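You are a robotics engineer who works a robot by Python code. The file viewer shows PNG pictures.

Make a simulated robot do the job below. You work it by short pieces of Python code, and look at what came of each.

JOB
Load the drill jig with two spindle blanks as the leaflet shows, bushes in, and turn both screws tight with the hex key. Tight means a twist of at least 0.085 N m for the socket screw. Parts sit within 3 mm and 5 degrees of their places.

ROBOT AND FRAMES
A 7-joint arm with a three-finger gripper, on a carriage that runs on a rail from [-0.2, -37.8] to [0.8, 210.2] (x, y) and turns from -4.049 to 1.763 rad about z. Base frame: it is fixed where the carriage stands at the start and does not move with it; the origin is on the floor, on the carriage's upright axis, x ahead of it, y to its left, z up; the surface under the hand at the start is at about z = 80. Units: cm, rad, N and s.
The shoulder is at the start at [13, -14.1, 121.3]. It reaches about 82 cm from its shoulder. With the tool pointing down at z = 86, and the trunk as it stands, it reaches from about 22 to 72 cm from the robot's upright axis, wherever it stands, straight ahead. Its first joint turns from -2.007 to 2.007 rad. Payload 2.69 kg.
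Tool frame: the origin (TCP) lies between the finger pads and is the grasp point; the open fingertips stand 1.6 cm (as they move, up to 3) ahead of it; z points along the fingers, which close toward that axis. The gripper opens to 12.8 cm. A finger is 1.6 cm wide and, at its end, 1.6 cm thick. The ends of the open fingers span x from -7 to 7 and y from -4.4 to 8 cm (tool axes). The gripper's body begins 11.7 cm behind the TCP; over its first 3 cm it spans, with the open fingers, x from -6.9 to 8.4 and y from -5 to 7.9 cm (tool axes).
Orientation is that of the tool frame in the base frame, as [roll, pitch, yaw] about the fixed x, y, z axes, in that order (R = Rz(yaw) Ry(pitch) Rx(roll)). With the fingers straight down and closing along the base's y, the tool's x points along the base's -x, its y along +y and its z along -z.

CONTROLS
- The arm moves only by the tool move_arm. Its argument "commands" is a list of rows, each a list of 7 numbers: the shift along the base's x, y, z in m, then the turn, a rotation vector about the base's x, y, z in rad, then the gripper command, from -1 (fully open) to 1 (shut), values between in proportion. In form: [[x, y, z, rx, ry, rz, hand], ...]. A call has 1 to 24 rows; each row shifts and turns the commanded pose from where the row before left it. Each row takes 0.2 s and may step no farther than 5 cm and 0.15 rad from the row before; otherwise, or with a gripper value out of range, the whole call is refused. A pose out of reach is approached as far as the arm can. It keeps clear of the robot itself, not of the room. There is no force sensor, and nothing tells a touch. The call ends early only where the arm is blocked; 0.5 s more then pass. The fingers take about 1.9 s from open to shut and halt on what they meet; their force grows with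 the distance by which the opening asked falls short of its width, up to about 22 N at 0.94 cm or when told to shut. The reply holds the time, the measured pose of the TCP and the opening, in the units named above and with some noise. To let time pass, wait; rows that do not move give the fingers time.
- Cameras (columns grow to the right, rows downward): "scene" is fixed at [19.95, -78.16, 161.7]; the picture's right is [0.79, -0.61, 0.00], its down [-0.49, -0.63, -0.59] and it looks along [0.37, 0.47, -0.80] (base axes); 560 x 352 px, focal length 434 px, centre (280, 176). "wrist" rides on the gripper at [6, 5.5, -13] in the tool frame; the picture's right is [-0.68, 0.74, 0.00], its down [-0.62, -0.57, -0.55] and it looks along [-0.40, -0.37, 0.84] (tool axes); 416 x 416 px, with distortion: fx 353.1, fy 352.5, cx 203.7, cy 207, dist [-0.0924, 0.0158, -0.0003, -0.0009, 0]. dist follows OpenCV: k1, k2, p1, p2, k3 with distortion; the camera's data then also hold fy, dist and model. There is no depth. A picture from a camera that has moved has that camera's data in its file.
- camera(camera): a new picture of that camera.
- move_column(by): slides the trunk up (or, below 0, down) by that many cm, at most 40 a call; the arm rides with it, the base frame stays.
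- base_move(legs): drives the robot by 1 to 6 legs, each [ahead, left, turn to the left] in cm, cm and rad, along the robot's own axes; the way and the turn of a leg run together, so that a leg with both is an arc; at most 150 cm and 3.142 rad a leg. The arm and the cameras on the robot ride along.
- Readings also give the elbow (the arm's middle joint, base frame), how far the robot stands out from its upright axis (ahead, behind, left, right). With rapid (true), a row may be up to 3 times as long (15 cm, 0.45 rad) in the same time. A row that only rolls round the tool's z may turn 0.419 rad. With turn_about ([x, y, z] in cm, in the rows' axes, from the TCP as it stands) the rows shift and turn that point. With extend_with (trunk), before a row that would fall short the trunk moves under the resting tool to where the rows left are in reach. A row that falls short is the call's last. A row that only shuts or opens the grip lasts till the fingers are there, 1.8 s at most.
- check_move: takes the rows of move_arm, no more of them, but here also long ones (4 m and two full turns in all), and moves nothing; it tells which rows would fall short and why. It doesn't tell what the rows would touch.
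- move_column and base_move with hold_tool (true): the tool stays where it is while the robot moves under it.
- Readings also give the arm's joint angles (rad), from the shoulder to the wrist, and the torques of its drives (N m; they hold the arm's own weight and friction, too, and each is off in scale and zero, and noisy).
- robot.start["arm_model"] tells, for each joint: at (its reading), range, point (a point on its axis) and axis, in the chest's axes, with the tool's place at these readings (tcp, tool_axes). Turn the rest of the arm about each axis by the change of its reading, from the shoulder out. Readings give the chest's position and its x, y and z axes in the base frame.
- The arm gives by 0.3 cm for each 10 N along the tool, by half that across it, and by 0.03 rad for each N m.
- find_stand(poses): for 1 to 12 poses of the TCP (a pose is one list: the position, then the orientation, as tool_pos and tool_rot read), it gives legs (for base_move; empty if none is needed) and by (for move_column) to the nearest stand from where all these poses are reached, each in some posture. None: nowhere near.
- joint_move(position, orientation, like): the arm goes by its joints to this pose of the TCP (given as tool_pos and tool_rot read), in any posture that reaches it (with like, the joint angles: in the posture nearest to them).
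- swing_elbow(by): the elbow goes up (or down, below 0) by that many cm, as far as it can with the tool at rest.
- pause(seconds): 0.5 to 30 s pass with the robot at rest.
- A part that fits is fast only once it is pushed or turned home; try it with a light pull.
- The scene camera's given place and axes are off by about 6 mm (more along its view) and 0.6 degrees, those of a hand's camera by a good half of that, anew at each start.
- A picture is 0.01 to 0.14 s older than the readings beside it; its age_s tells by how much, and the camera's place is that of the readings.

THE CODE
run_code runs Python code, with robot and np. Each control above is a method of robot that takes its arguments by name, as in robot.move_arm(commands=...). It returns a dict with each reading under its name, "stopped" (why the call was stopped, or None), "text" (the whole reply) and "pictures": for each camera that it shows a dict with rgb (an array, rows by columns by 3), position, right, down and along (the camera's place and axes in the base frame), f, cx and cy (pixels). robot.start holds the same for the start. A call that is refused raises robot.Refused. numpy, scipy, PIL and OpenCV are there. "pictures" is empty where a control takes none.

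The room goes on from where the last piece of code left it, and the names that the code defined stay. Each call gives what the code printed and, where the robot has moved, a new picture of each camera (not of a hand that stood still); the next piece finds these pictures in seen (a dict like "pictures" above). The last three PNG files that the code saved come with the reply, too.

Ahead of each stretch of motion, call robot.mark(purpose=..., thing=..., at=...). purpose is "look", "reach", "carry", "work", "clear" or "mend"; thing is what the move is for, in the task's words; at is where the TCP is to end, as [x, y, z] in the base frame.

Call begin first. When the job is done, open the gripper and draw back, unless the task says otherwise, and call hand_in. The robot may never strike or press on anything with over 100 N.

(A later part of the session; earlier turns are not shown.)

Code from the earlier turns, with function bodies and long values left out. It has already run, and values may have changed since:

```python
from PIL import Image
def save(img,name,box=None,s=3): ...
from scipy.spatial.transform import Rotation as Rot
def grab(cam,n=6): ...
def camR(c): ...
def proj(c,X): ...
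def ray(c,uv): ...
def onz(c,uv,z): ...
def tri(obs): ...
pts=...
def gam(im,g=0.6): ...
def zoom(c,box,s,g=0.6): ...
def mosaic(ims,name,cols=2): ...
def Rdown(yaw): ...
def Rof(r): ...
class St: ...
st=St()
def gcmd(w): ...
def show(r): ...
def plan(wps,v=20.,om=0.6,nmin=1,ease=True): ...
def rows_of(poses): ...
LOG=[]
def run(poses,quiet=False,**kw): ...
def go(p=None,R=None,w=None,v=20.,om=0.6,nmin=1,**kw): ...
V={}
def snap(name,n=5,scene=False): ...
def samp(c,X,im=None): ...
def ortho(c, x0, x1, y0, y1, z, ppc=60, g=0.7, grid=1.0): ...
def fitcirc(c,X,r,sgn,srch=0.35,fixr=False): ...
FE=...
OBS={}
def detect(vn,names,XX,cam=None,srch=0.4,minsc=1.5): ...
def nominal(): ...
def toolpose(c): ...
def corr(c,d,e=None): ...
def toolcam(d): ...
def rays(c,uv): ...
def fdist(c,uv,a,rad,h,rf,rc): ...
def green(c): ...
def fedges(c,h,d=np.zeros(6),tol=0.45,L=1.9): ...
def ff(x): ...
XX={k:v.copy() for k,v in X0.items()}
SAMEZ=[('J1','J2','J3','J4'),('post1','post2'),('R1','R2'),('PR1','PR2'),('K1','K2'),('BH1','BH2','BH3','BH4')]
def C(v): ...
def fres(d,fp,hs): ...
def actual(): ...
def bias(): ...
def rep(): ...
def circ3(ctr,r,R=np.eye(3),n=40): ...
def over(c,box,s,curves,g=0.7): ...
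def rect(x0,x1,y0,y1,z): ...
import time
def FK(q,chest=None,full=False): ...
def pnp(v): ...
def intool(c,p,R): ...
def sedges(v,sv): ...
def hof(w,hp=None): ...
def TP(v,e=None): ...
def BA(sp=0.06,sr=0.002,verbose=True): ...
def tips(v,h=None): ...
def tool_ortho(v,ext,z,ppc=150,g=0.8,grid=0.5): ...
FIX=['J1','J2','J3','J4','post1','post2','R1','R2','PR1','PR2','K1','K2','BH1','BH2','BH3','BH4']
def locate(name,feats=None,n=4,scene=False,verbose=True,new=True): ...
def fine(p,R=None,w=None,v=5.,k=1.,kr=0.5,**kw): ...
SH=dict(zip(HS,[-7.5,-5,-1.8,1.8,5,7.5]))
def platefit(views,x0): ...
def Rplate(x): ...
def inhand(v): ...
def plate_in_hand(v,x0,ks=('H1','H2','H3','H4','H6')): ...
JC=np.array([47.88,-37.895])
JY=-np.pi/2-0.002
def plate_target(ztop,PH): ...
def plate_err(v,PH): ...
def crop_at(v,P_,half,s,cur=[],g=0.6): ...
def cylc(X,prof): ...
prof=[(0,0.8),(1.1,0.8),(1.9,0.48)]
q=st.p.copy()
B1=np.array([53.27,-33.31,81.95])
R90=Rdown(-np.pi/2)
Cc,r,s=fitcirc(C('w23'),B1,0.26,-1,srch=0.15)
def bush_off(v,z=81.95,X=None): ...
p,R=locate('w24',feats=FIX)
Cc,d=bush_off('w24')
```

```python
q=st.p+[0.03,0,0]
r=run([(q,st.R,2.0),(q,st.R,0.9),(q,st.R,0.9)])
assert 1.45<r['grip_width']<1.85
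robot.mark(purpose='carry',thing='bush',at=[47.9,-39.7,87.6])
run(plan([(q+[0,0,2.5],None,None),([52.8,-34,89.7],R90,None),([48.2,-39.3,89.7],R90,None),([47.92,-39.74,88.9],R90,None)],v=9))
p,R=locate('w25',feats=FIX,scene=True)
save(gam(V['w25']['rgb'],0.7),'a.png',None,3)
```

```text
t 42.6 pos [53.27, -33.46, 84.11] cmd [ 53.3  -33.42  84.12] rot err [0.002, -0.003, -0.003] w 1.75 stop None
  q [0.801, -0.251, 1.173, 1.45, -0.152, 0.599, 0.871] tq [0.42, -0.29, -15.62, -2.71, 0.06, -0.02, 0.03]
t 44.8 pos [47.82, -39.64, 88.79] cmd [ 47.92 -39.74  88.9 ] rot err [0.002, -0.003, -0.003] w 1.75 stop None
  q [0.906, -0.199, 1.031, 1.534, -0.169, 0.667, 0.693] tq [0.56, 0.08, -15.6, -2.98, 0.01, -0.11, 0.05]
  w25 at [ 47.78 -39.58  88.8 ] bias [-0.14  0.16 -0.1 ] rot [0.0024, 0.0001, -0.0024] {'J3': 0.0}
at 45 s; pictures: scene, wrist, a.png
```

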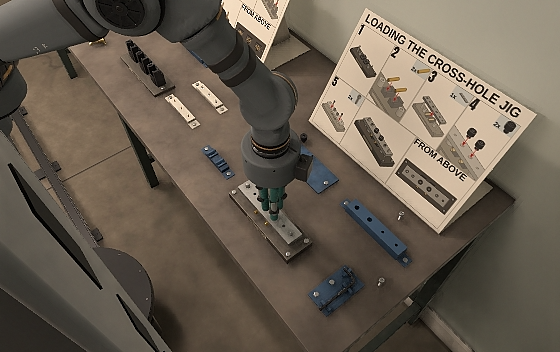

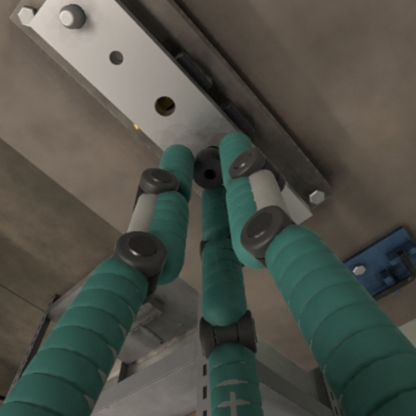

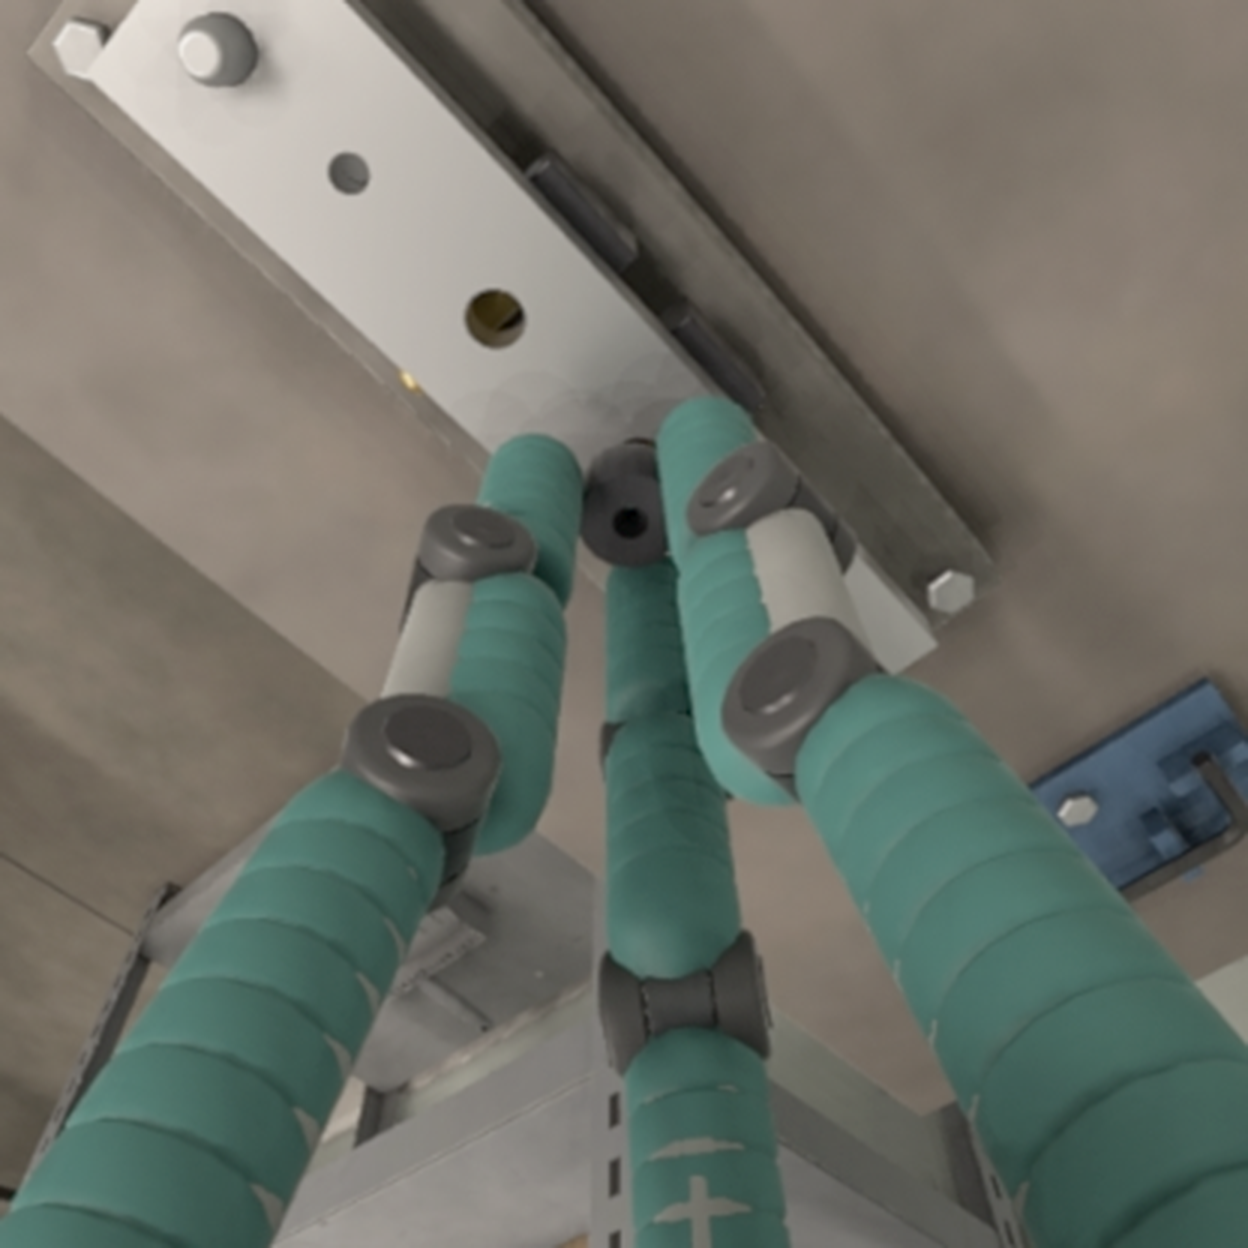

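```python
for k in list(OBS):
    if k[1] in ('b2h',) or k==('w23','J1') or k==('w22','b1h') or k==('w19','pin1') or k==('w19','b1h'): OBS.pop(k)
detect('w22',['P2','P3','P4'],XX,cam=C('w22'),srch=0.2)
detect('w24',['P3'],XX,cam=C('w24'),srch=0.2)
detect('w25',['P2','P3','K1'],XX,cam=C('w25'),srch=0.2)
for k in ('P2','P3','P4','P5'):
    Cc,r,s=fitcirc(C('w23s'),XX[k],*FE[k],srch=0.15,fixr=True); OBS[('s0',k)]=proj(C('w23s'),Cc)[0]
OBS.pop(('w23','pin1'),None)
SAMEZ.append(('P2','P3','P4','P5'))
t=time.time();BA(sp=0.09,sr=0.002);print(time.time()-t)
```

```text
w22 P2 d(0.06,-0.11) r0.33 s5.5; P3 d(0.06,-0.11) r0.51 s5.6; P4 d(0.06,-0.11) r0.51 s4.8
w24 P3 d(0.07,-0.03) r0.50 s5.3
w25 P2 d(0.03,-0.06) r0.32 s7.0; P3 d(0.02,-0.03) r0.50 s6.6; K1 d(-0.02,0.04) r0.51 s4.7
dw [-0.2905, 0.0848, 0.1774, 0.0069, 0.0021, 0.0008] ds [-0.1211, -0.353, 0.7015, -0.0004, -0.0016, 0.0062] fp [0.767, 0.024, 0.804, -0.001] hp [3.02 2.26 6.92] dwid [ 0.01 -0.   -0.02  0.  ]
w0 22 rms 0.08 ([-0.0247, 0.0237, 0.0302, -0.0012, -0.0001, 0.0003], array([ 37.57, -20.45, 110.03]))
w1 14 rms 0.06 ([-0.0212, -0.1276, -0.029, 0.0001, -0.0007, 0.0], array([ 45.09, -19.66,  96.97]))
s0 24 rms 0.11 
w2 4 rms 0.05 ([0.0282, -0.0416, 0.0115, -0.0017, -0.0011, -0.002], array([ 47.93, -19.73,  87.99]))
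w3 4 rms 0.05 ([-0.0268, -0.0337, -0.1091, -0.0005, 0.0008, -0.0008], array([ 47.98, -19.67,  84.65]))
w5 11 rms 0.06 ([-0.0283, 0.1026, -0.0631, 0.0011, 0.0008, -0.0002], array([ 47.94, -21.02,  89.4 ]))
w6 11 rms 0.07 ([0.0148, -0.0359, -0.1273, 0.0016, 0.0007, -0.0027], array([ 47.65, -40.03,  89.05]))
w7 10 rms 0.03 ([0.028, 0.0771, -0.173, 0.0017, -0.0013, -0.0002], array([ 47.53, -40.02,  86.99]))
w8 9 rms 0.08 ([-0.074, -0.0211, -0.1336, 0.0014, 0.0005, -0.0002], array([ 47.61, -40.01,  86.13]))
w9 7 rms 0.06 ([0.0093, 0.0137, -0.0017, 0.0004, -0.0012, 0.0], array([ 47.59, -40.09,  86.14]))
w10 8 rms 0.06 ([0.128, 0.0358, -0.0558, 0.0003, 0.0005, 0.0005], array([ 47.31, -40.02,  86.25]))
w11 6 rms 0.04 ([0.1022, 0.0463, -0.0355, 0.0007, 0.0004, -0.0006], array([ 47.4 , -40.1 ,  86.21]))
w12 5 rms 0.14 ([-0.0026, 0.0277, -0.0555, 0.0005, -0.0005, 0.0003], array([ 48.18, -16.05,  85.62]))
w13 3 rms 0.07 ([-0.0319, 0.0321, 0.0211, 0.0004, -0.0015, -0.0023], array([ 47.82, -15.97,  84.65]))
w14 7 rms 0.04 ([-0.0329, 0.0004, 0.0223, 0.0009, -0.0001, -0.0023], array([ 47.29, -36.67,  86.85]))
w15 7 rms 0.04 ([-0.0639, -0.0495, -0.0373, 0.0001, -0.0008, -0.0016], array([ 47.45, -36.56,  86.27]))
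w16 5 rms 0.05 ([-0.064, -0.0563, -0.022, 0.0004, -0.0004, -0.0015], array([ 47.43, -36.52,  86.28]))
w17 8 rms 0.06 ([0.0563, -0.0506, 0.0111, -0.0004, -0.0001, -0.001], array([ 56.23, -22.65,  86.11]))
w18 1 rms 0.02 ([0.0229, 0.1354, -0.0846, 0.002, -0.0006, -0.0012], array([ 56.17, -22.93,  83.88]))
w23 4 rms 0.12 ([-0.144, 0.0976, -0.1535, -0.0006, -0.0004, -0.0004], array([ 53.26, -33.23,  86.04]))
w24 3 rms 0.02 ([-0.0832, 0.1027, -0.0332, 0.0013, -0.0002, -0.0004], array([ 53.23, -33.38,  84.23]))
w25 4 rms 0.06 ([-0.0044, 0.0833, -0.0494, 0.0004, -0.0009, -0.0009], array([ 47.8 , -39.6 ,  88.83]))
w22 3 rms 0.03 ([-0.0583, 0.1075, -0.041, 0.001, -0.0006, -0.0001], array([ 47.06, -37.49,  86.83]))
BH1 [ 63.85 -48.24  82.18]; BH2 [ 63.84 -52.04  82.17]; BH3 [ 63.83 -55.83  82.17]; BH4 [ 63.8  -59.61  82.17]; H1 [ 49.46 -24.78  81.14]; H2 [ 51.75 -23.78  81.19]; H3 [ 54.68 -22.52  81.27]; H4 [ 58.   -21.1   81.28]; H5 [ 60.96 -19.83  81.3 ]; H6 [ 63.25 -18.83  81.34]; J1 [ 45.5  -28.31  81.96]; J2 [ 50.29 -28.33  81.96]; J3 [ 50.25 -47.46  81.95]; J4 [ 45.45 -47.47  81.95]; K1 [ 48.83 -56.95  80.52]; K2 [ 44.83 -56.94  80.52]; P2 [ 47.94 -32.97  84.28]; P3 [ 47.93 -36.15  84.28]; P4 [ 47.92 -39.74  84.28]; P5 [ 47.91 -42.95  84.28]; PR1 [ 63.94 -15.47  80.63]; PR2 [ 63.85 -38.44  80.63]; R1 [ 47.95 -12.65  80.36]; R2 [ 47.91 -22.22  80.36]; b1h [ 53.27 -33.32  81.97]; pin1 [ 47.89 -30.43  85.17]; post1 [ 47.88 -32.93  83.29]; post2 [ 47.88 -42.89  83.29]
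41.854838132858276
at 45 s; pictures: none, as the robot has not moved
```

```python
FIX=['J1','J2','J3','J4','R1','R2','PR1','PR2','K1','K2','BH1','BH2','BH3','BH4','P2','P3','P4','P5','pin1']
FE['pin1']=(0.32,1)
Cc,r,s=fitcirc(inhand('w25'),np.array([0,0,-2.26]),0.27,-1,srch=0.2); print('bush top in hand',Cc,r,s)
def axis_err(v,target,L,off=(0,0)):
    p,R=TP(v); e=p+R@np.array([-off[0],off[1],L]); print('  tip',e,'minus target',(e[:2]-target[:2]).round(3).tolist()); return e[:2]-target[:2]
e=axis_err('w25',XX['P4'],4.16)
go(st.p+[-e[0],-e[1],-0.2],v=2,nmin=2)
p,R=locate('w26'); e=axis_err('w26',XX['P4'],4.16)
```

```text
bush top in hand [-0.01 -0.03 -2.26] 0.28146161560857785 2.19980525970459
  tip [ 47.8  -39.59  84.67] minus target [-0.115, 0.154]
t 45.6 pos [47.97, -39.95, 88.78] cmd [ 48.03 -39.89  88.7 ] rot err [0.002, -0.003, -0.003] w 1.75 stop None
  q [0.904, -0.195, 1.04, 1.517, -0.171, 0.675, 0.688] tq [0.4, -0.19, -14.99, -3.44, -0.05, 0.07, 0.04]
  w26 at [ 47.93 -39.88  88.79] bias [-0.1   0.02  0.09] rot [0.0017, 0.0003, -0.0019] {'J3': 0.1, 'P2': 0.2, 'P3': 0.1, 'pin1': 0.1}
  tip [ 47.93 -39.87  84.63] minus target [0.011, -0.126]
at 46 s; pictures: scene, wrist
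```

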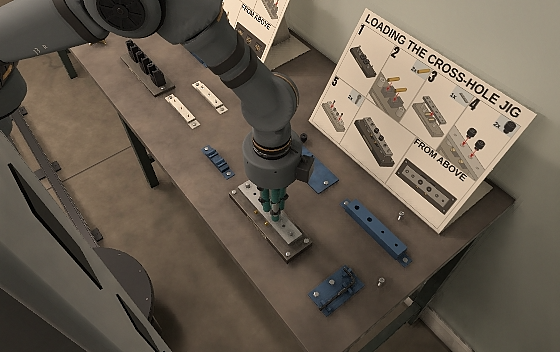

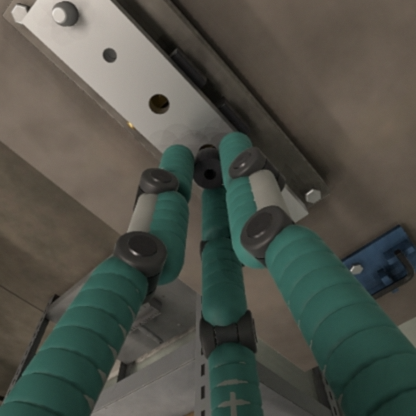

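```python
go(st.p+[0,0.10,-0.2],v=2,nmin=2)
p,R=locate('w27'); e=axis_err('w27',XX['P4'],4.16)
```

```text
t 46.4 pos [47.95, -39.71, 88.66] cmd [ 48.03 -39.79  88.5 ] rot err [0.002, -0.003, -0.003] w 1.75 stop None
  q [0.902, -0.195, 1.047, 1.513, -0.171, 0.674, 0.691] tq [0.29, 0.21, -15.19, -3.74, 0.09, -0.1, -0.05]
  w27 at [ 48.   -39.79  88.59] bias [-0.04  0.01  0.09] rot [0.0016, -0.0001, -0.0024] {'J3': 0.1, 'P2': 0.1, 'P3': 0.1, 'pin1': 0.1}
  tip [ 48.   -39.78  84.43] minus target [0.082, -0.035]
at 46 s; pictures: scene, wrist
```

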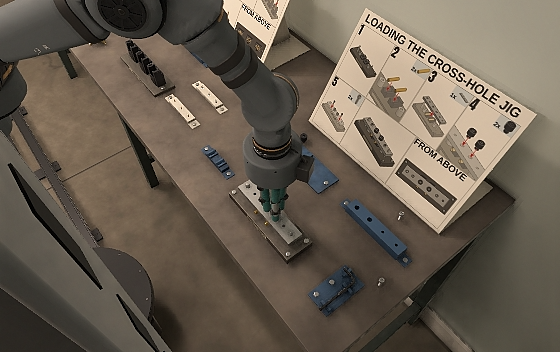

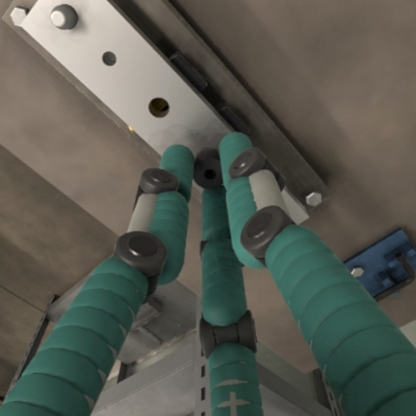

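```python
q=st.p+[-0.05,0.02,-0.05]
run([(q,st.R,0.9),(q+[0,0,-0.15],st.R,0.9),(q+[0,0,-0.32],st.R,0.9),(q+[0,0,-0.5],st.R,0.9)])
p,R=locate('w28'); e=axis_err('w28',XX['P4'],4.16)
Cc,r,s=fitcirc(inhand('w28'),np.array([0,0,-2.26]),0.27,-1,srch=0.2); print('bush top in hand',Cc,r,s)
```

```text
t 47.6 pos [47.87, -39.8, 88.06] cmd [ 47.98 -39.77  87.95] rot err [0.002, -0.003, -0.003] w 1.75 stop None
  q [0.902, -0.195, 1.056, 1.517, -0.168, 0.658, 0.696] tq [0.34, -0.18, -15.17, -3.43, 0.04, 0.01, -0.03]
  w28 at [ 47.93 -39.76  88.14] bias [-0.06  0.02  0.19] rot [0.0016, -0.0012, -0.003] {'J3': 0.1, 'P2': 0.1, 'P3': 0.1, 'pin1': 0.1}
  tip [ 47.93 -39.75  83.98] minus target [0.015, -0.007]
bush top in hand [-0.01 -0.03 -2.26] 0.2819618393328075 2.2908146381378174
at 48 s; pictures: scene, wrist
```

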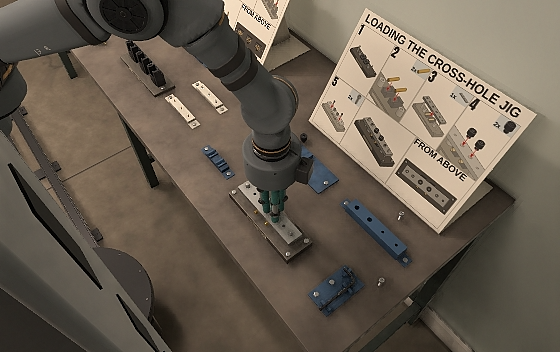

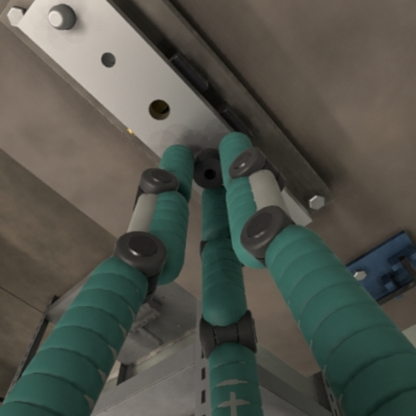

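```python
go(st.p+[0,0,-0.7],v=1.5)
p,R=locate('w29'); e=axis_err('w29',XX['P4'],4.16)
Cc,r,s=fitcirc(inhand('w29'),np.array([0,0,-2.26]),0.27,-1,srch=0.2); print('bush top in hand',Cc,r,s)
```

```text
t 48.6 pos [47.99, -39.86, 87.76] cmd [ 47.98 -39.77  87.25] rot err [-0.0, -0.003, -0.003] w 1.75 stop None
  q [0.902, -0.192, 1.072, 1.508, -0.162, 0.651, 0.689] tq [1.28, 0.96, -12.49, -2.61, -0.31, -0.33, -0.02]
  w29 at [ 47.88 -39.8   87.71] bias [-0.1  -0.03  0.46] rot [0.003, -0.0016, -0.0027] {'J3': 0.1, 'P2': 0.1, 'P3': 0.1, 'pin1': 0.1}
  tip [ 47.89 -39.79  83.55] minus target [-0.03, -0.043]
bush top in hand [-0.01 -0.02 -2.26] 0.28194114558251876 2.3421847820281982
at 49 s; pictures: scene, wrist
```

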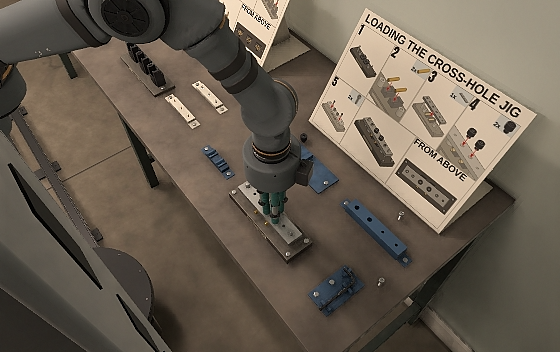

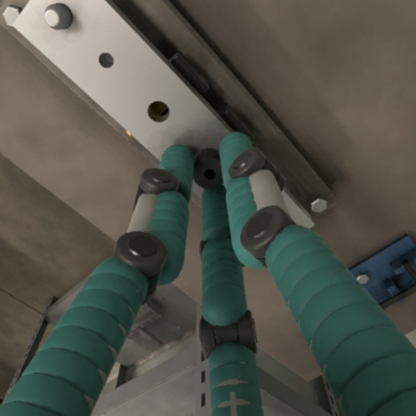

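```python
def pose6(p,R): return [*map(float,p),*map(float,Rot.from_matrix(R).as_euler('xyz'))]
def check(wps):
    p,R=st.p,st.R; rows=[]
    for q,Q in wps:
        rows.append([*map(float,(np.array(q)-p)/100),*map(float,Rot.from_matrix(Q@R.T).as_rotvec()),gcmd(st.w)]); p,R=np.array(q,float),Q
    return robot.check_move(commands=rows)['text']
print(check([([48,-39.7,90],R90),([68.3,-25.1,89],Rdown(0)),([68.3,-25.1,84.1],Rdown(0))]))
print(check([([48,-39.7,90],R90),([70.3,-55,89],Rdown(0)),([70.3,-55,84.4],Rdown(0))]))
print(check([([48,-39.7,90],R90),([56.1,-63,89],Rdown(0)),([56.1,-63,84.4],Rdown(0))]))
print(robot.find_stand(poses=[pose6([68.3,-25.1,84.1],Rdown(0)),pose6([70.3,-55,84.4],Rdown(0)),pose6([56.1,-63,84.4],Rdown(0)),pose6([48,-33,88],Rdown(0))])['text'])
```

```text
every row is in reach
would fall short: row 2, 3 (row 2: the arm is stretched; short by 16.9 cm and 0.977 rad; no clear posture reaches the last pose from here; with extend_with the robot looks for a place from which the rows are in reach)
would fall short: row 2, 3 (row 2: the arm is stretched; short by 13.5 cm and 0.855 rad; no clear posture reaches the last pose from here; with extend_with the robot looks for a place from which the rows are in reach)
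legs: None
by: None
at 49 s; pictures: scene, wrist
```

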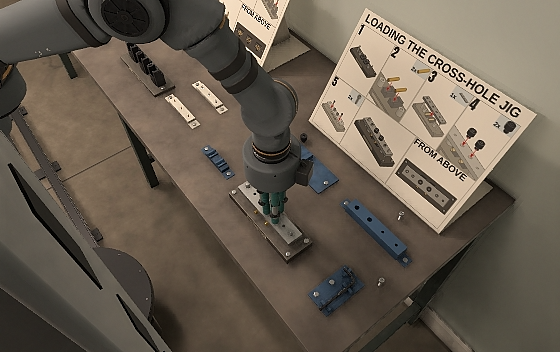

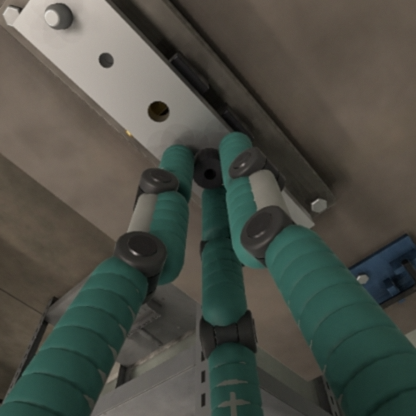

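```python
robot.mark(purpose='clear',thing='bush',at=[47.9,-39.7,90])
q=st.p+[0,0,0.35]
run([(q,st.R,0.9),(q,st.R,2.0),(q+[0,0,0.2],st.R,2.6),(q+[0,0,1.2],st.R,2.6),(q+[0,0,2.6],st.R,2.6)],quiet=True)
B2=np.array([68.3,-25.12,81.97])
robot.mark(purpose='reach',thing='second bush',at=[68.3,-25.12,84.2])
run(plan([([67.8,-25.6,88.8],Rdown(0),2.6),([68.3,-25.12,86.2],Rdown(0),2.6)],v=12,om=0.62))
p,R=locate('w30',scene=True); Cc,d=bush_off('w30')
save(gam(V['w30']['rgb'],0.7),'a.png',None,2)
Image.fromarray(crop_at('w30s',XX['P4'],30,12,cylc(XX['P4']+[0,0,1.17],[(0,.87),(1.17,.87)]))).save('b.png')
```

```text
t 53.5 pos [68.28, -25.15, 86.4] cmd [ 68.3  -25.12  86.2 ] rot err [-0.001, 0.0, -0.001] w 2.54 stop None
  q [0.468, -0.11, 1.52, 0.475, -0.382, 1.353, -0.74] tq [0.96, -0.36, -18.04, -4.37, 0.01, -0.09, 0.04]
  w30 at [ 68.25 -25.13  86.39] bias [-0.05 -0.01  0.19] rot [-0.002, 0.0004, 0.0007] {'PR2': 0.0}
  bush [ 68.29 -25.19  81.95] r 0.28 s 2.1 minus axis [ 0.05 -0.04]
at 54 s; pictures: scene, wrist, a.png, b.png
```

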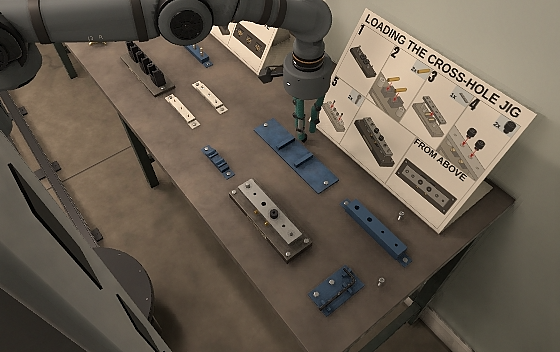

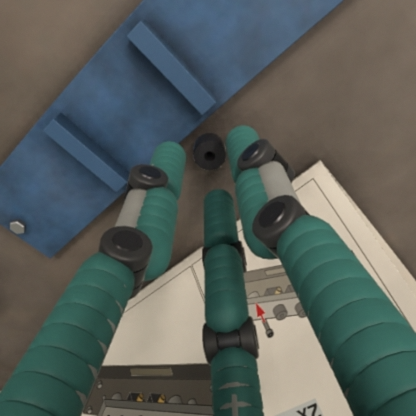

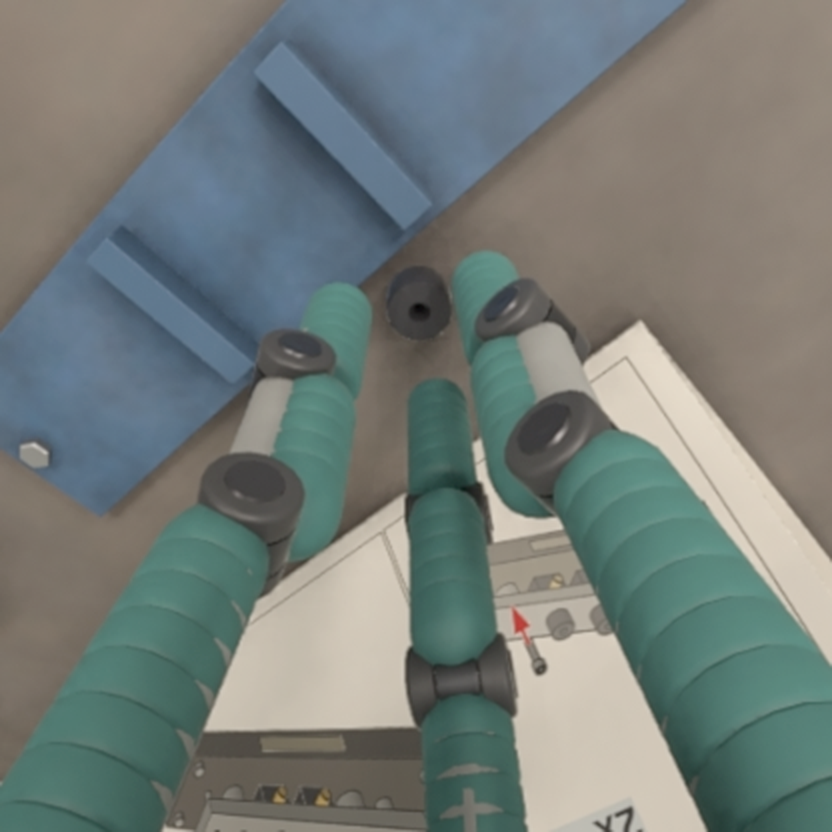

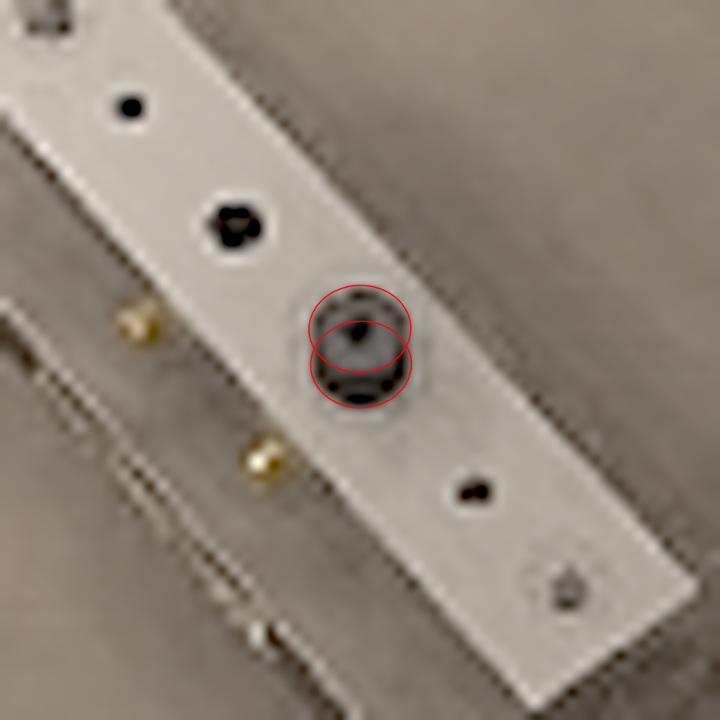

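```python
go(st.p+[0.05,-0.04,-2.17],v=4)
p,R=locate('w31'); Cc,d=bush_off('w31')
```

```text
t 54.8 pos [68.29, -25.21, 84.02] cmd [ 68.35 -25.16  84.03] rot err [-0.003, 0.0, -0.001] w 2.54 stop None
  q [0.429, -0.058, 1.618, 0.339, -0.4, 1.4, -0.768] tq [0.84, -0.14, -17.76, -4.71, 0.05, -0.07, 0.06]
  w31 at [ 68.27 -25.17  84.12] bias [-0.08 -0.01  0.09] rot [-0.0029, 0.0004, 0.0004] {}
  bush [ 68.31 -25.22  81.95] r 0.27 s 2.0 minus axis [ 0.04 -0.05]
at 55 s; pictures: scene, wrist
```

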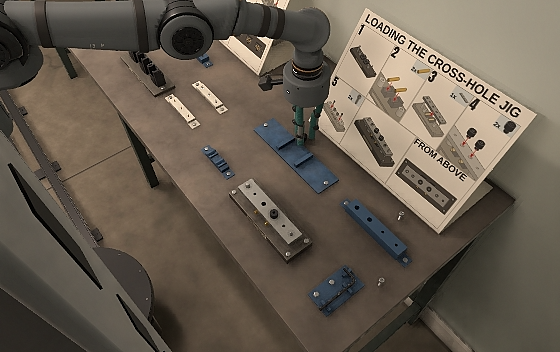

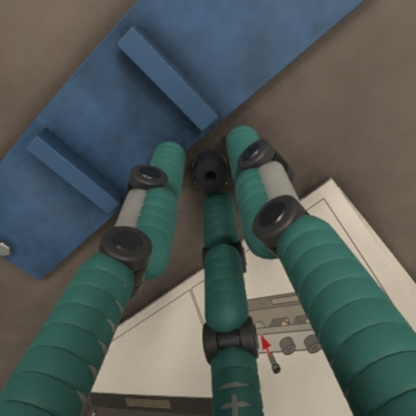

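```python
q=st.p+[0.02,-0.02,0.05]
r=run([(q,st.R,2.0),(q,st.R,0.9),(q,st.R,0.9)])
assert 1.55<r['grip_width']<1.9
robot.mark(purpose='carry',thing='second bush',at=[47.93,-36.15,87.7])
run(plan([(q+[-0.1,0,3],None,None),([65,-27,90],Rdown(0),None),([49,-35.6,90],Rdown(0),None),([47.96,-36.17,89.4],None,None),([47.96,-36.17,88.7],None,None)],v=14))
p,R=locate('w32'); e=axis_err('w32',XX['P3'],4.1)
Cc,r,s=fitcirc(inhand('w32'),np.array([0,0,-2.2]),0.27,-1,srch=0.2); print('bush top in hand',Cc,r,s)
save(gam(V['w32']['rgb'],0.7),'a.png',None,2)
```

```text
t 56.3 pos [68.32, -25.19, 84.04] cmd [ 68.37 -25.18  84.08] rot err [-0.003, -0.002, -0.001] w 1.75 stop None
  q [0.389, -0.009, 1.644, 0.293, -0.408, 1.422, -0.787] tq [0.36, -0.26, -17.46, -4.77, 0.04, 0.01, 0.01]
t 59.0 pos [48.12, -36.14, 89.06] cmd [ 47.96 -36.17  88.7 ] rot err [-0.003, -0.002, -0.001] w 1.75 stop None
  q [0.524, 0.258, 0.986, 1.656, -0.147, 0.576, -0.929] tq [0.27, 0.22, -14.94, -2.79, -0.08, -0.04, 0.06]
  w32 at [ 48.14 -36.12  88.97] bias [0.18 0.05 0.27] rot [-0.0024, -0.0005, 0.0001] {'J2': 0.3, 'J4': 0.1, 'K1': 0.0, 'BH2': 0.1, 'BH3': 0.1, 'BH4': 0.1, 'P2': 0.1, 'P5': 0.0, 'pin1': 0.2}
  tip [ 48.14 -36.13  84.87] minus target [0.217, 0.029]
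bush top in hand [-0.05  0.02 -2.2 ] 0.2660889675186684 1.328715443611145
at 59 s; pictures: scene, wrist, a.png
```

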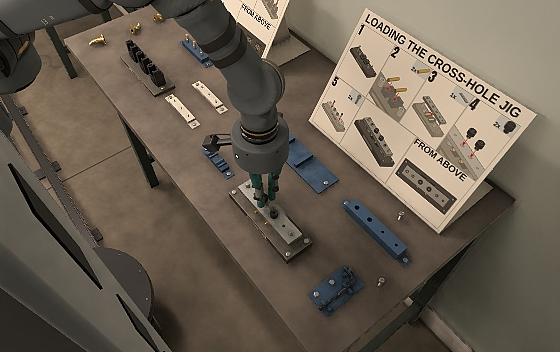

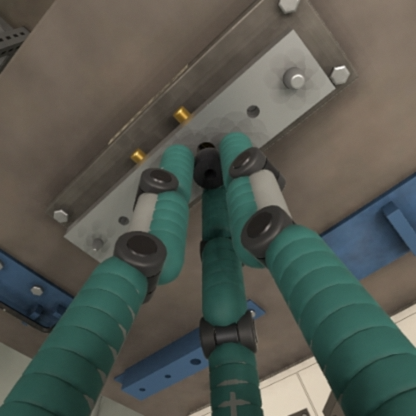

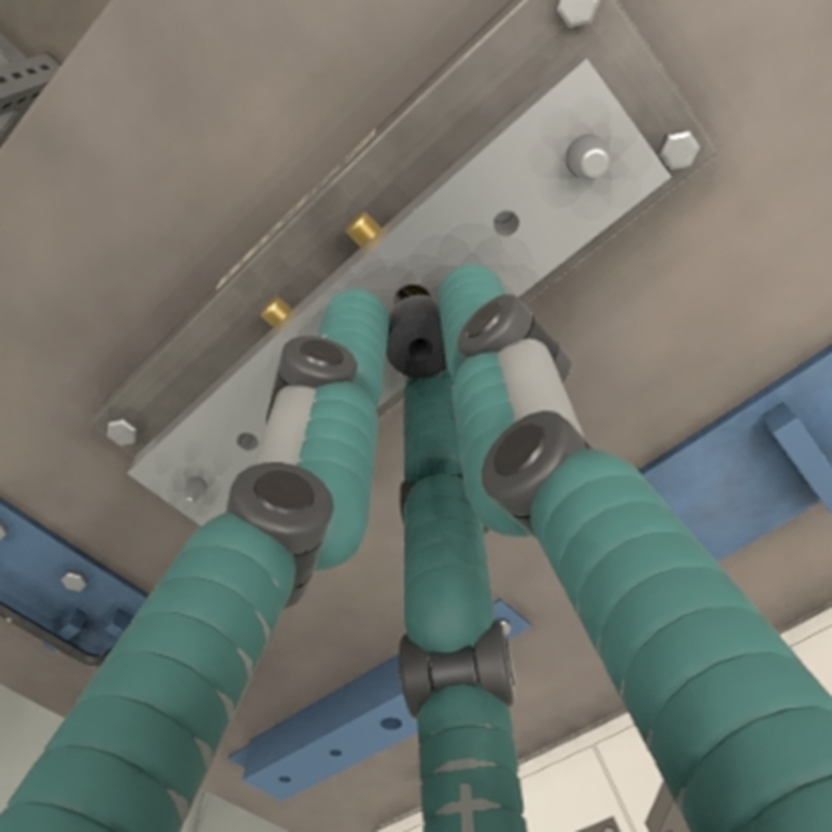

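```python
go(st.p+[-0.15,-0.02,-0.33],v=2,nmin=2)
p,R=locate('w33'); e=axis_err('w33',XX['P3'],4.16)
```

```text
t 59.7 pos [47.86, -36.38, 88.49] cmd [ 47.81 -36.19  88.37] rot err [-0.003, -0.002, -0.001] w 1.75 stop None
  q [0.525, 0.262, 0.993, 1.662, -0.143, 0.56, -0.93] tq [0.69, 0.29, -14.93, -2.5, 0.08, -0.04, 0.0]
  w33 at [ 47.9  -36.21  88.57] bias [ 0.09 -0.02  0.2 ] rot [-0.0038, -0.0007, 0.0001] {'J2': 0.3, 'J4': 0.4, 'K1': 0.0, 'BH2': 0.0, 'BH3': 0.1, 'BH4': 0.1, 'P2': 0.0, 'P5': 1.4, 'pin1': 0.1}
  tip [ 47.91 -36.23  84.41] minus target [-0.018, -0.076]
at 60 s; pictures: scene, wrist
```

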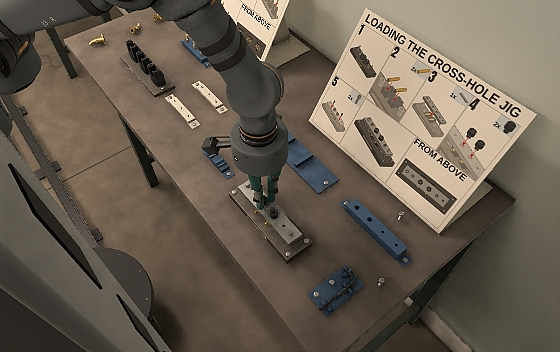

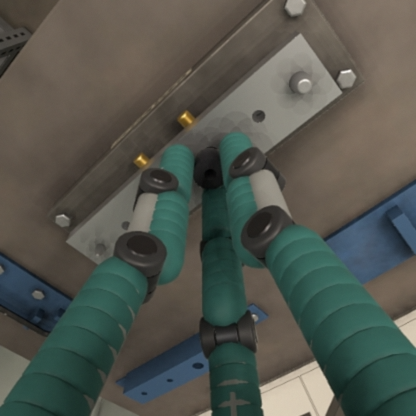

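```python
q=st.p+[0.02,0.06,-0.04]
run([(q,st.R,0.9),(q+[0,0,-0.15],st.R,0.9),(q+[0,0,-0.32],st.R,0.9),(q+[0,0,-0.5],st.R,0.9)])
p,R=locate('w34'); e=axis_err('w34',XX['P3'],4.16)
```

```text
t 60.7 pos [47.83, -36.19, 88.18] cmd [ 47.83 -36.13  87.83] rot err [-0.004, -0.005, 0.001] w 1.75 stop None
  q [0.524, 0.265, 1.004, 1.669, -0.133, 0.538, -0.93] tq [1.76, 0.56, -13.41, -2.02, -0.14, 0.49, -0.03]
  w34 at [ 47.85 -36.1   88.13] bias [0.02 0.03 0.3 ] rot [-0.0045, -0.004, 0.0012] {'J2': 0.5, 'J4': 0.3, 'K1': 0.1, 'BH2': 0.1, 'BH3': 0.2, 'BH4': 0.1, 'P2': 1.0, 'pin1': 0.1}
  tip [ 47.87 -36.12  83.97] minus target [-0.055, 0.033]
at 61 s; pictures: scene, wrist
```

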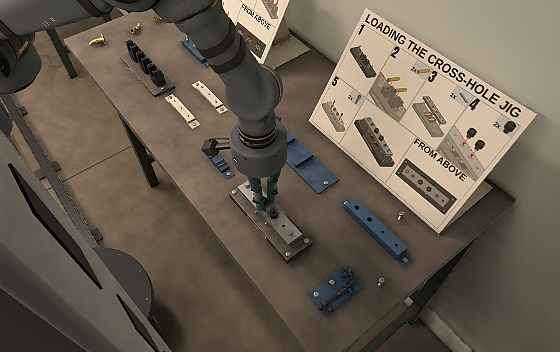

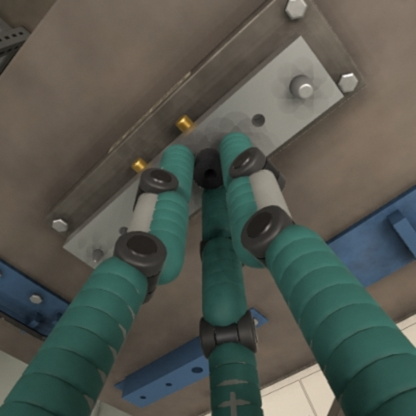

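```python
go(st.p+[0.06,-0.04,-0.6],v=1.5)
p,R=locate('w35'); e=axis_err('w35',XX['P3'],4.16)
Cc,r,s=fitcirc(inhand('w35'),np.array([0,0,-2.2]),0.27,-1,srch=0.2); print('bush top in hand',Cc,r,s)
```

```text
t 61.6 pos [47.81, -36.09, 87.78] cmd [ 47.89 -36.17  87.23] rot err [0.001, 0.001, -0.001] w 1.75 stop None
  q [0.525, 0.262, 1.021, 1.649, -0.136, 0.545, -0.927] tq [0.93, 0.21, -12.8, -2.3, 0.03, -0.46, 0.04]
  w35 at [ 47.85 -36.17  87.71] bias [-0.04  0.    0.48] rot [-0.0013, -0.0006, -0.001] {'J2': 0.7, 'J4': 0.3, 'K1': 0.1, 'BH2': 0.1, 'BH3': 0.1, 'BH4': 0.1, 'P2': 1.1, 'pin1': 0.1}
  tip [ 47.85 -36.17  83.55] minus target [-0.073, -0.016]
bush top in hand [-0.04  0.02 -2.2 ] 0.27221872994406016 1.4243879318237305
at 62 s; pictures: scene, wrist
```

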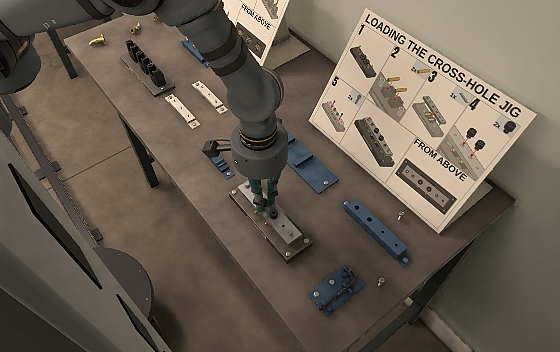

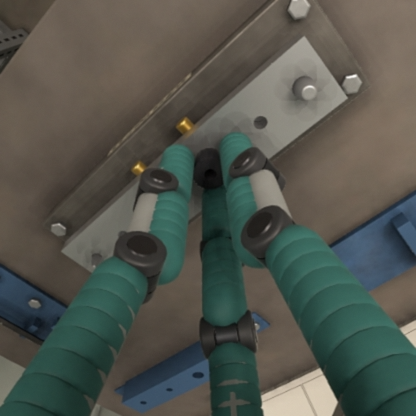

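```python
for k,(a,b) in pts.items():
    if k.startswith('scr') or k.startswith('key'):
        XX[k],e=tri([(C('s0'),np.array([190+a[0]/5,105+a[1]/5])),(C('w0'),np.array(b)/3)]); print(k,XX[k],e)
sprof=[(0,0.5),(0.6,0.5),(0.6,0.3),(2.4,0.3)]
mosaic([crop_at(v,XX[k]-[0,0,1.2],14,14,cylc(XX[k],sprof),0.7) for v,k in (('s0','scr1'),('w0','scr1'),('w1','scr1'),('s0','scr2'),('w0','scr2'))],'a.png',3)
mosaic([ortho(C(v),42,55,-63,-55,81.3,70,g=0.55) for v in ('w25','w32','w6','s0')],'b.png',2)
for ps in ([pose6([70.3,-55,84.4],Rdown(0)),pose6([56.1,-63,84.4],Rdown(0)),pose6([48,-33,88],Rdown(0))],[pose6([56.1,-63,84.4],Rdown(0)),pose6([48,-33,88],Rdown(0))],[pose6([70.3,-55,84.4],Rdown(0))]):
    print(robot.find_stand(poses=ps)['text'])
print(st.last['text'])
```

```text
scr1 [ 70.27 -55.18  82.14] [array([ 0., -0.]), array([-0., -0.])]
scr2 [ 56.02 -63.06  82.28] [array([ 0.1, -0.2]), array([-0.2, -0.2])]
scr1t [ 70.13 -55.25  79.79] [array([ 0., -0.]), array([-0., -0.])]
scr2t [ 55.92 -63.07  79.77] [array([ 0.1, -0.1]), array([-0.1, -0.1])]
keyL [ 43.39 -59.79  81.3 ] [array([ 0.3, -0.3]), array([-0.3, -0.3])]
keyS [ 52.39 -56.68  81.25] [array([ 0.1, -0.1]), array([-0.1, -0.1])]
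legs: [[-0.15, -37.5, 0.0]]
by: -10.0
legs: [[-0.15, -37.5, 0.0]]
by: 0.0
legs: [[-0.15, -37.5, 0.0]]
by: -10.0
time_s: 61.6
tool_pos: [47.81, -36.09, 87.78]
tool_rot: [3.141, -0.001, 3.141]
grip_width: 1.75
joint angles: [0.525, 0.262, 1.021, 1.649, -0.136, 0.545, -0.927]
joint torques: [0.93, 0.21, -12.8, -2.3, 0.03, -0.46, 0.04]
elbow: [38.07, -26.31, 134.77]
joints allow a turn about the tool's z of: [4.189, -2.269]
trunk travel left (down, up): [-84.6, 14.4]
robot x, y, heading: [-0.13, 0.21, 0.001]
stands out: [54.7, 21.9, 231.3, 58.8]
chest position: [-0.03, -0.0, 122.8]
chest axes: [[1.0, -0.0001, 0.0005], [0.0001, 1.0, -0.0004], [-0.0005, 0.0004, 1.0]]
at 62 s; pictures: scene, wrist, a.png, b.png
```

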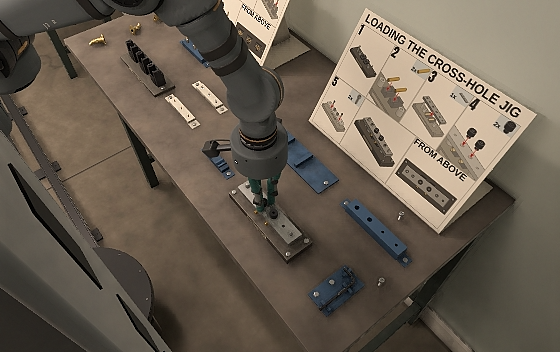

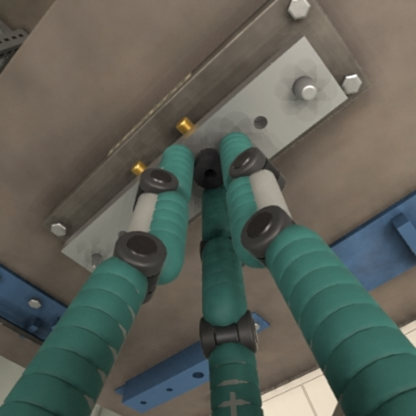

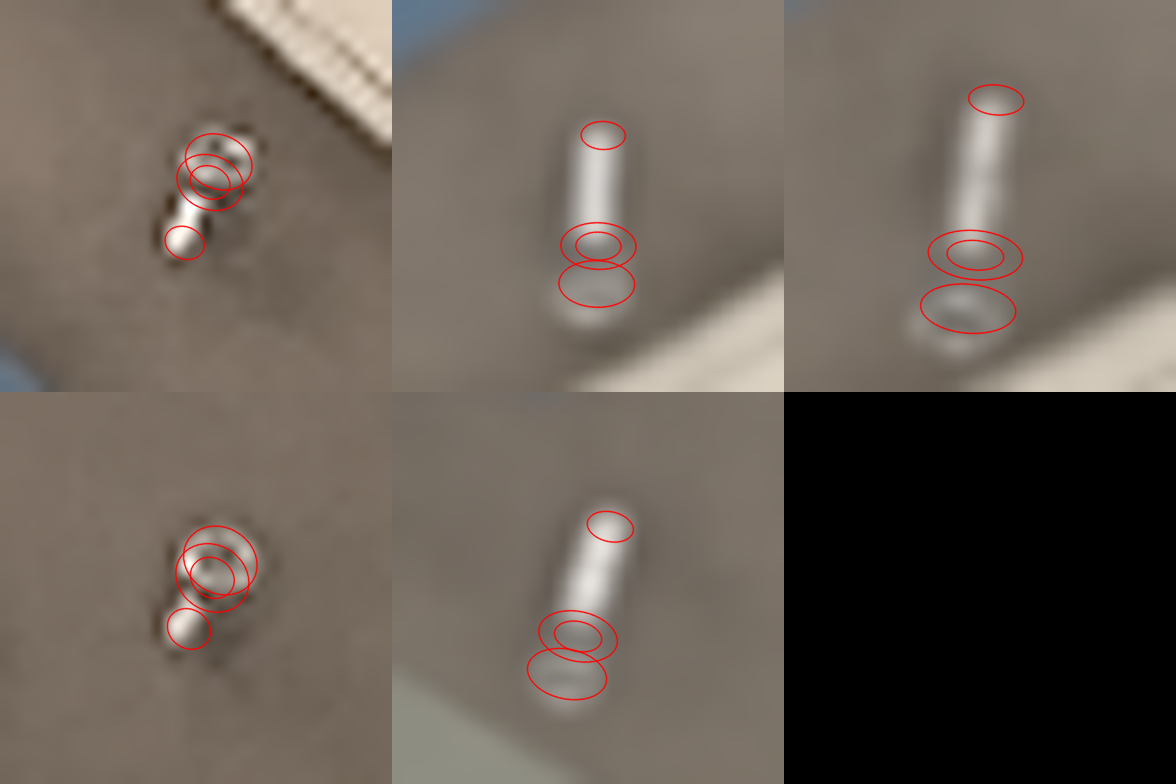

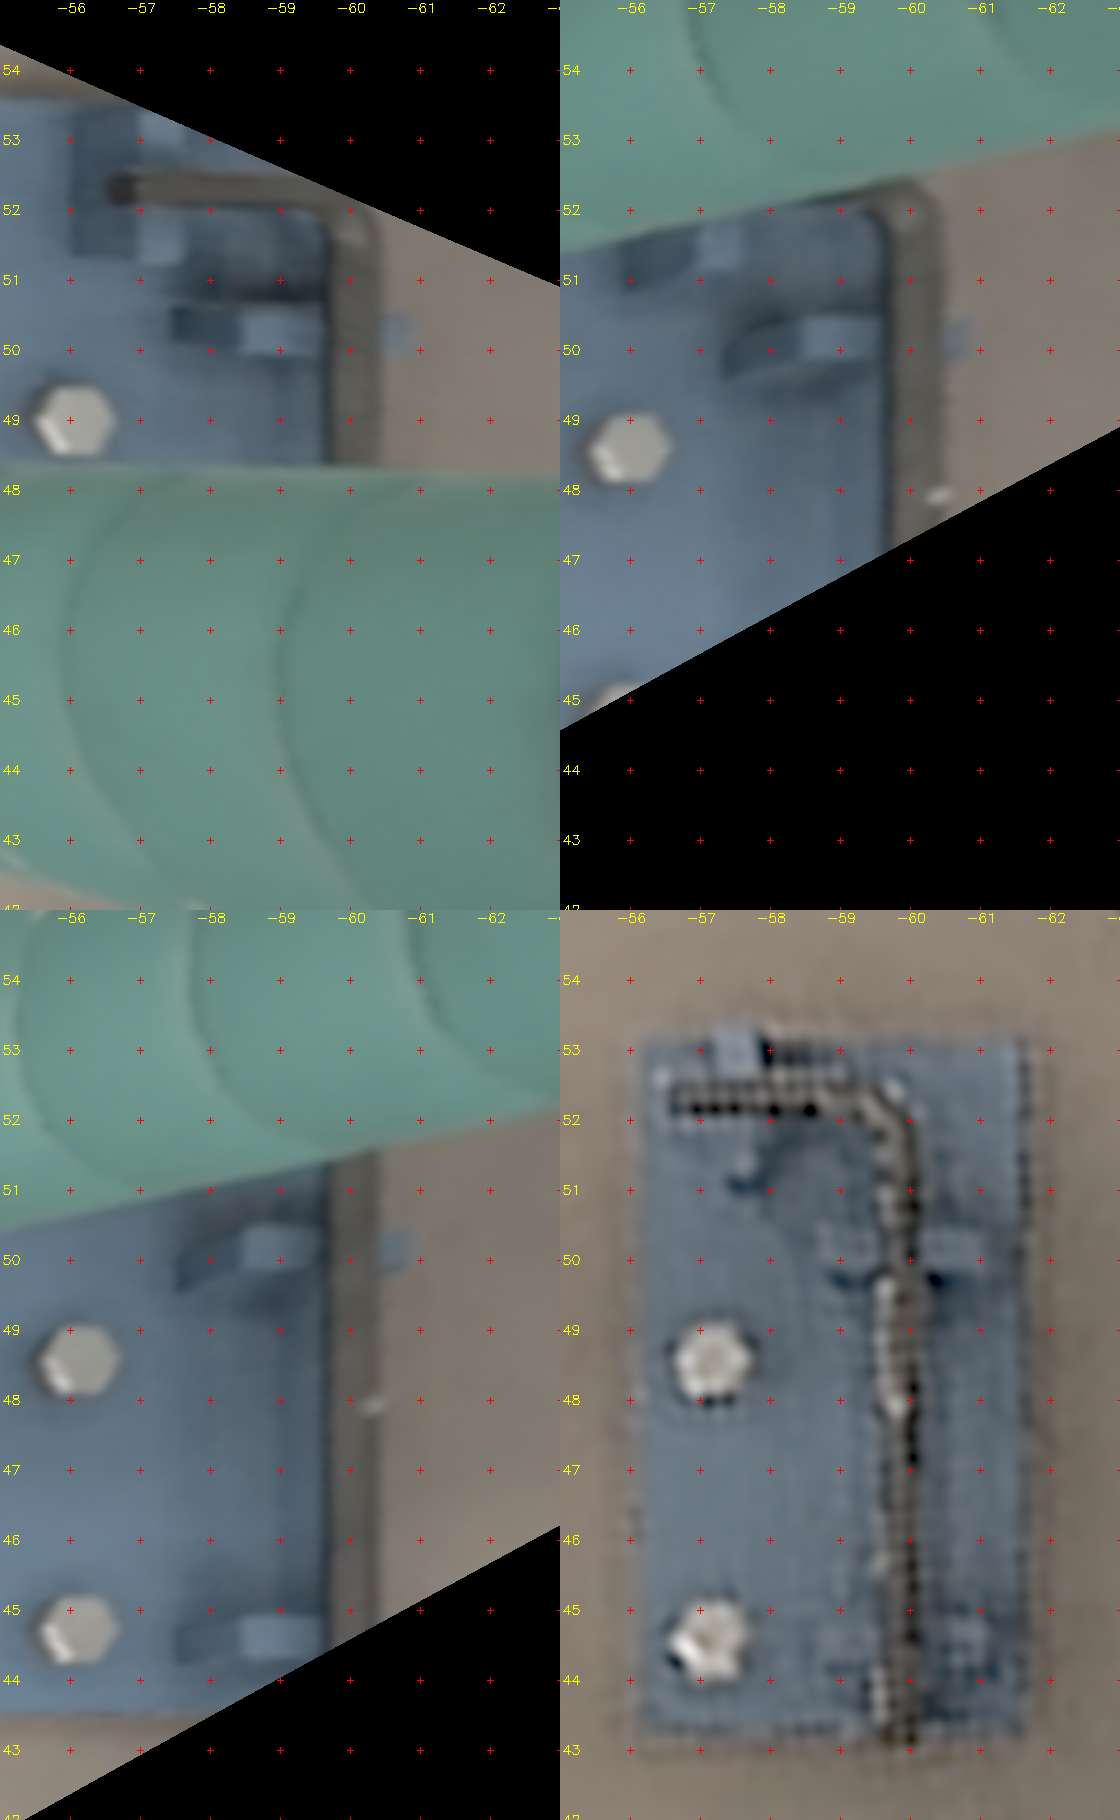

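```python
robot.mark(purpose='clear',thing='second bush',at=[48.5,-36.2,93])
q=st.p+[0,0,0.35]
run([(q,st.R,0.9),(q,st.R,2.0),(q+[0,0,0.2],st.R,2.5),(q+[0,0,1.2],st.R,2.5),(q+[0,0,3],st.R,2.5),(q+[0.5,0,4.8],st.R,2.3),(q+[1,0,5.6],st.R,2.2)],quiet=True)
robot.mark(purpose='reach',thing='socket screw',at=[56.0,-63.1,85.0])
def sync(r):
    st.last=r; st.p=np.array(r['tool_pos'],float); st.R=Rof(r); LOG.append({k:v for k,v in r.items() if k!='pictures'})
r=robot.base_move(legs=[[-0.1,-24.0,0]]); print(r['text']); sync(r)
```

```text
time_s: 65.7
tool_pos: [48.47, -59.86, 93.22]
tool_rot: [3.141, 0.004, 3.135]
grip_width: 2.23
joint angles: [0.529, 0.241, 0.881, 1.651, -0.18, 0.703, -0.951]
joint torques: [0.66, -0.27, -14.32, -3.46, 0.15, 0.12, -0.04]
elbow: [37.07, -48.26, 138.62]
trunk travel left (down, up): [-84.5, 14.5]
robot x, y, heading: [-0.18, -23.27, -0.004]
stands out: [55.7, 21.8, 254.6, 42.0]
chest position: [-0.14, -23.43, 122.8]
chest axes: [[1.0, -0.0034, -0.0001], [0.0034, 1.0, 0.0007], [0.0001, -0.0007, 1.0]]
at 66 s; pictures: scene, wrist
```

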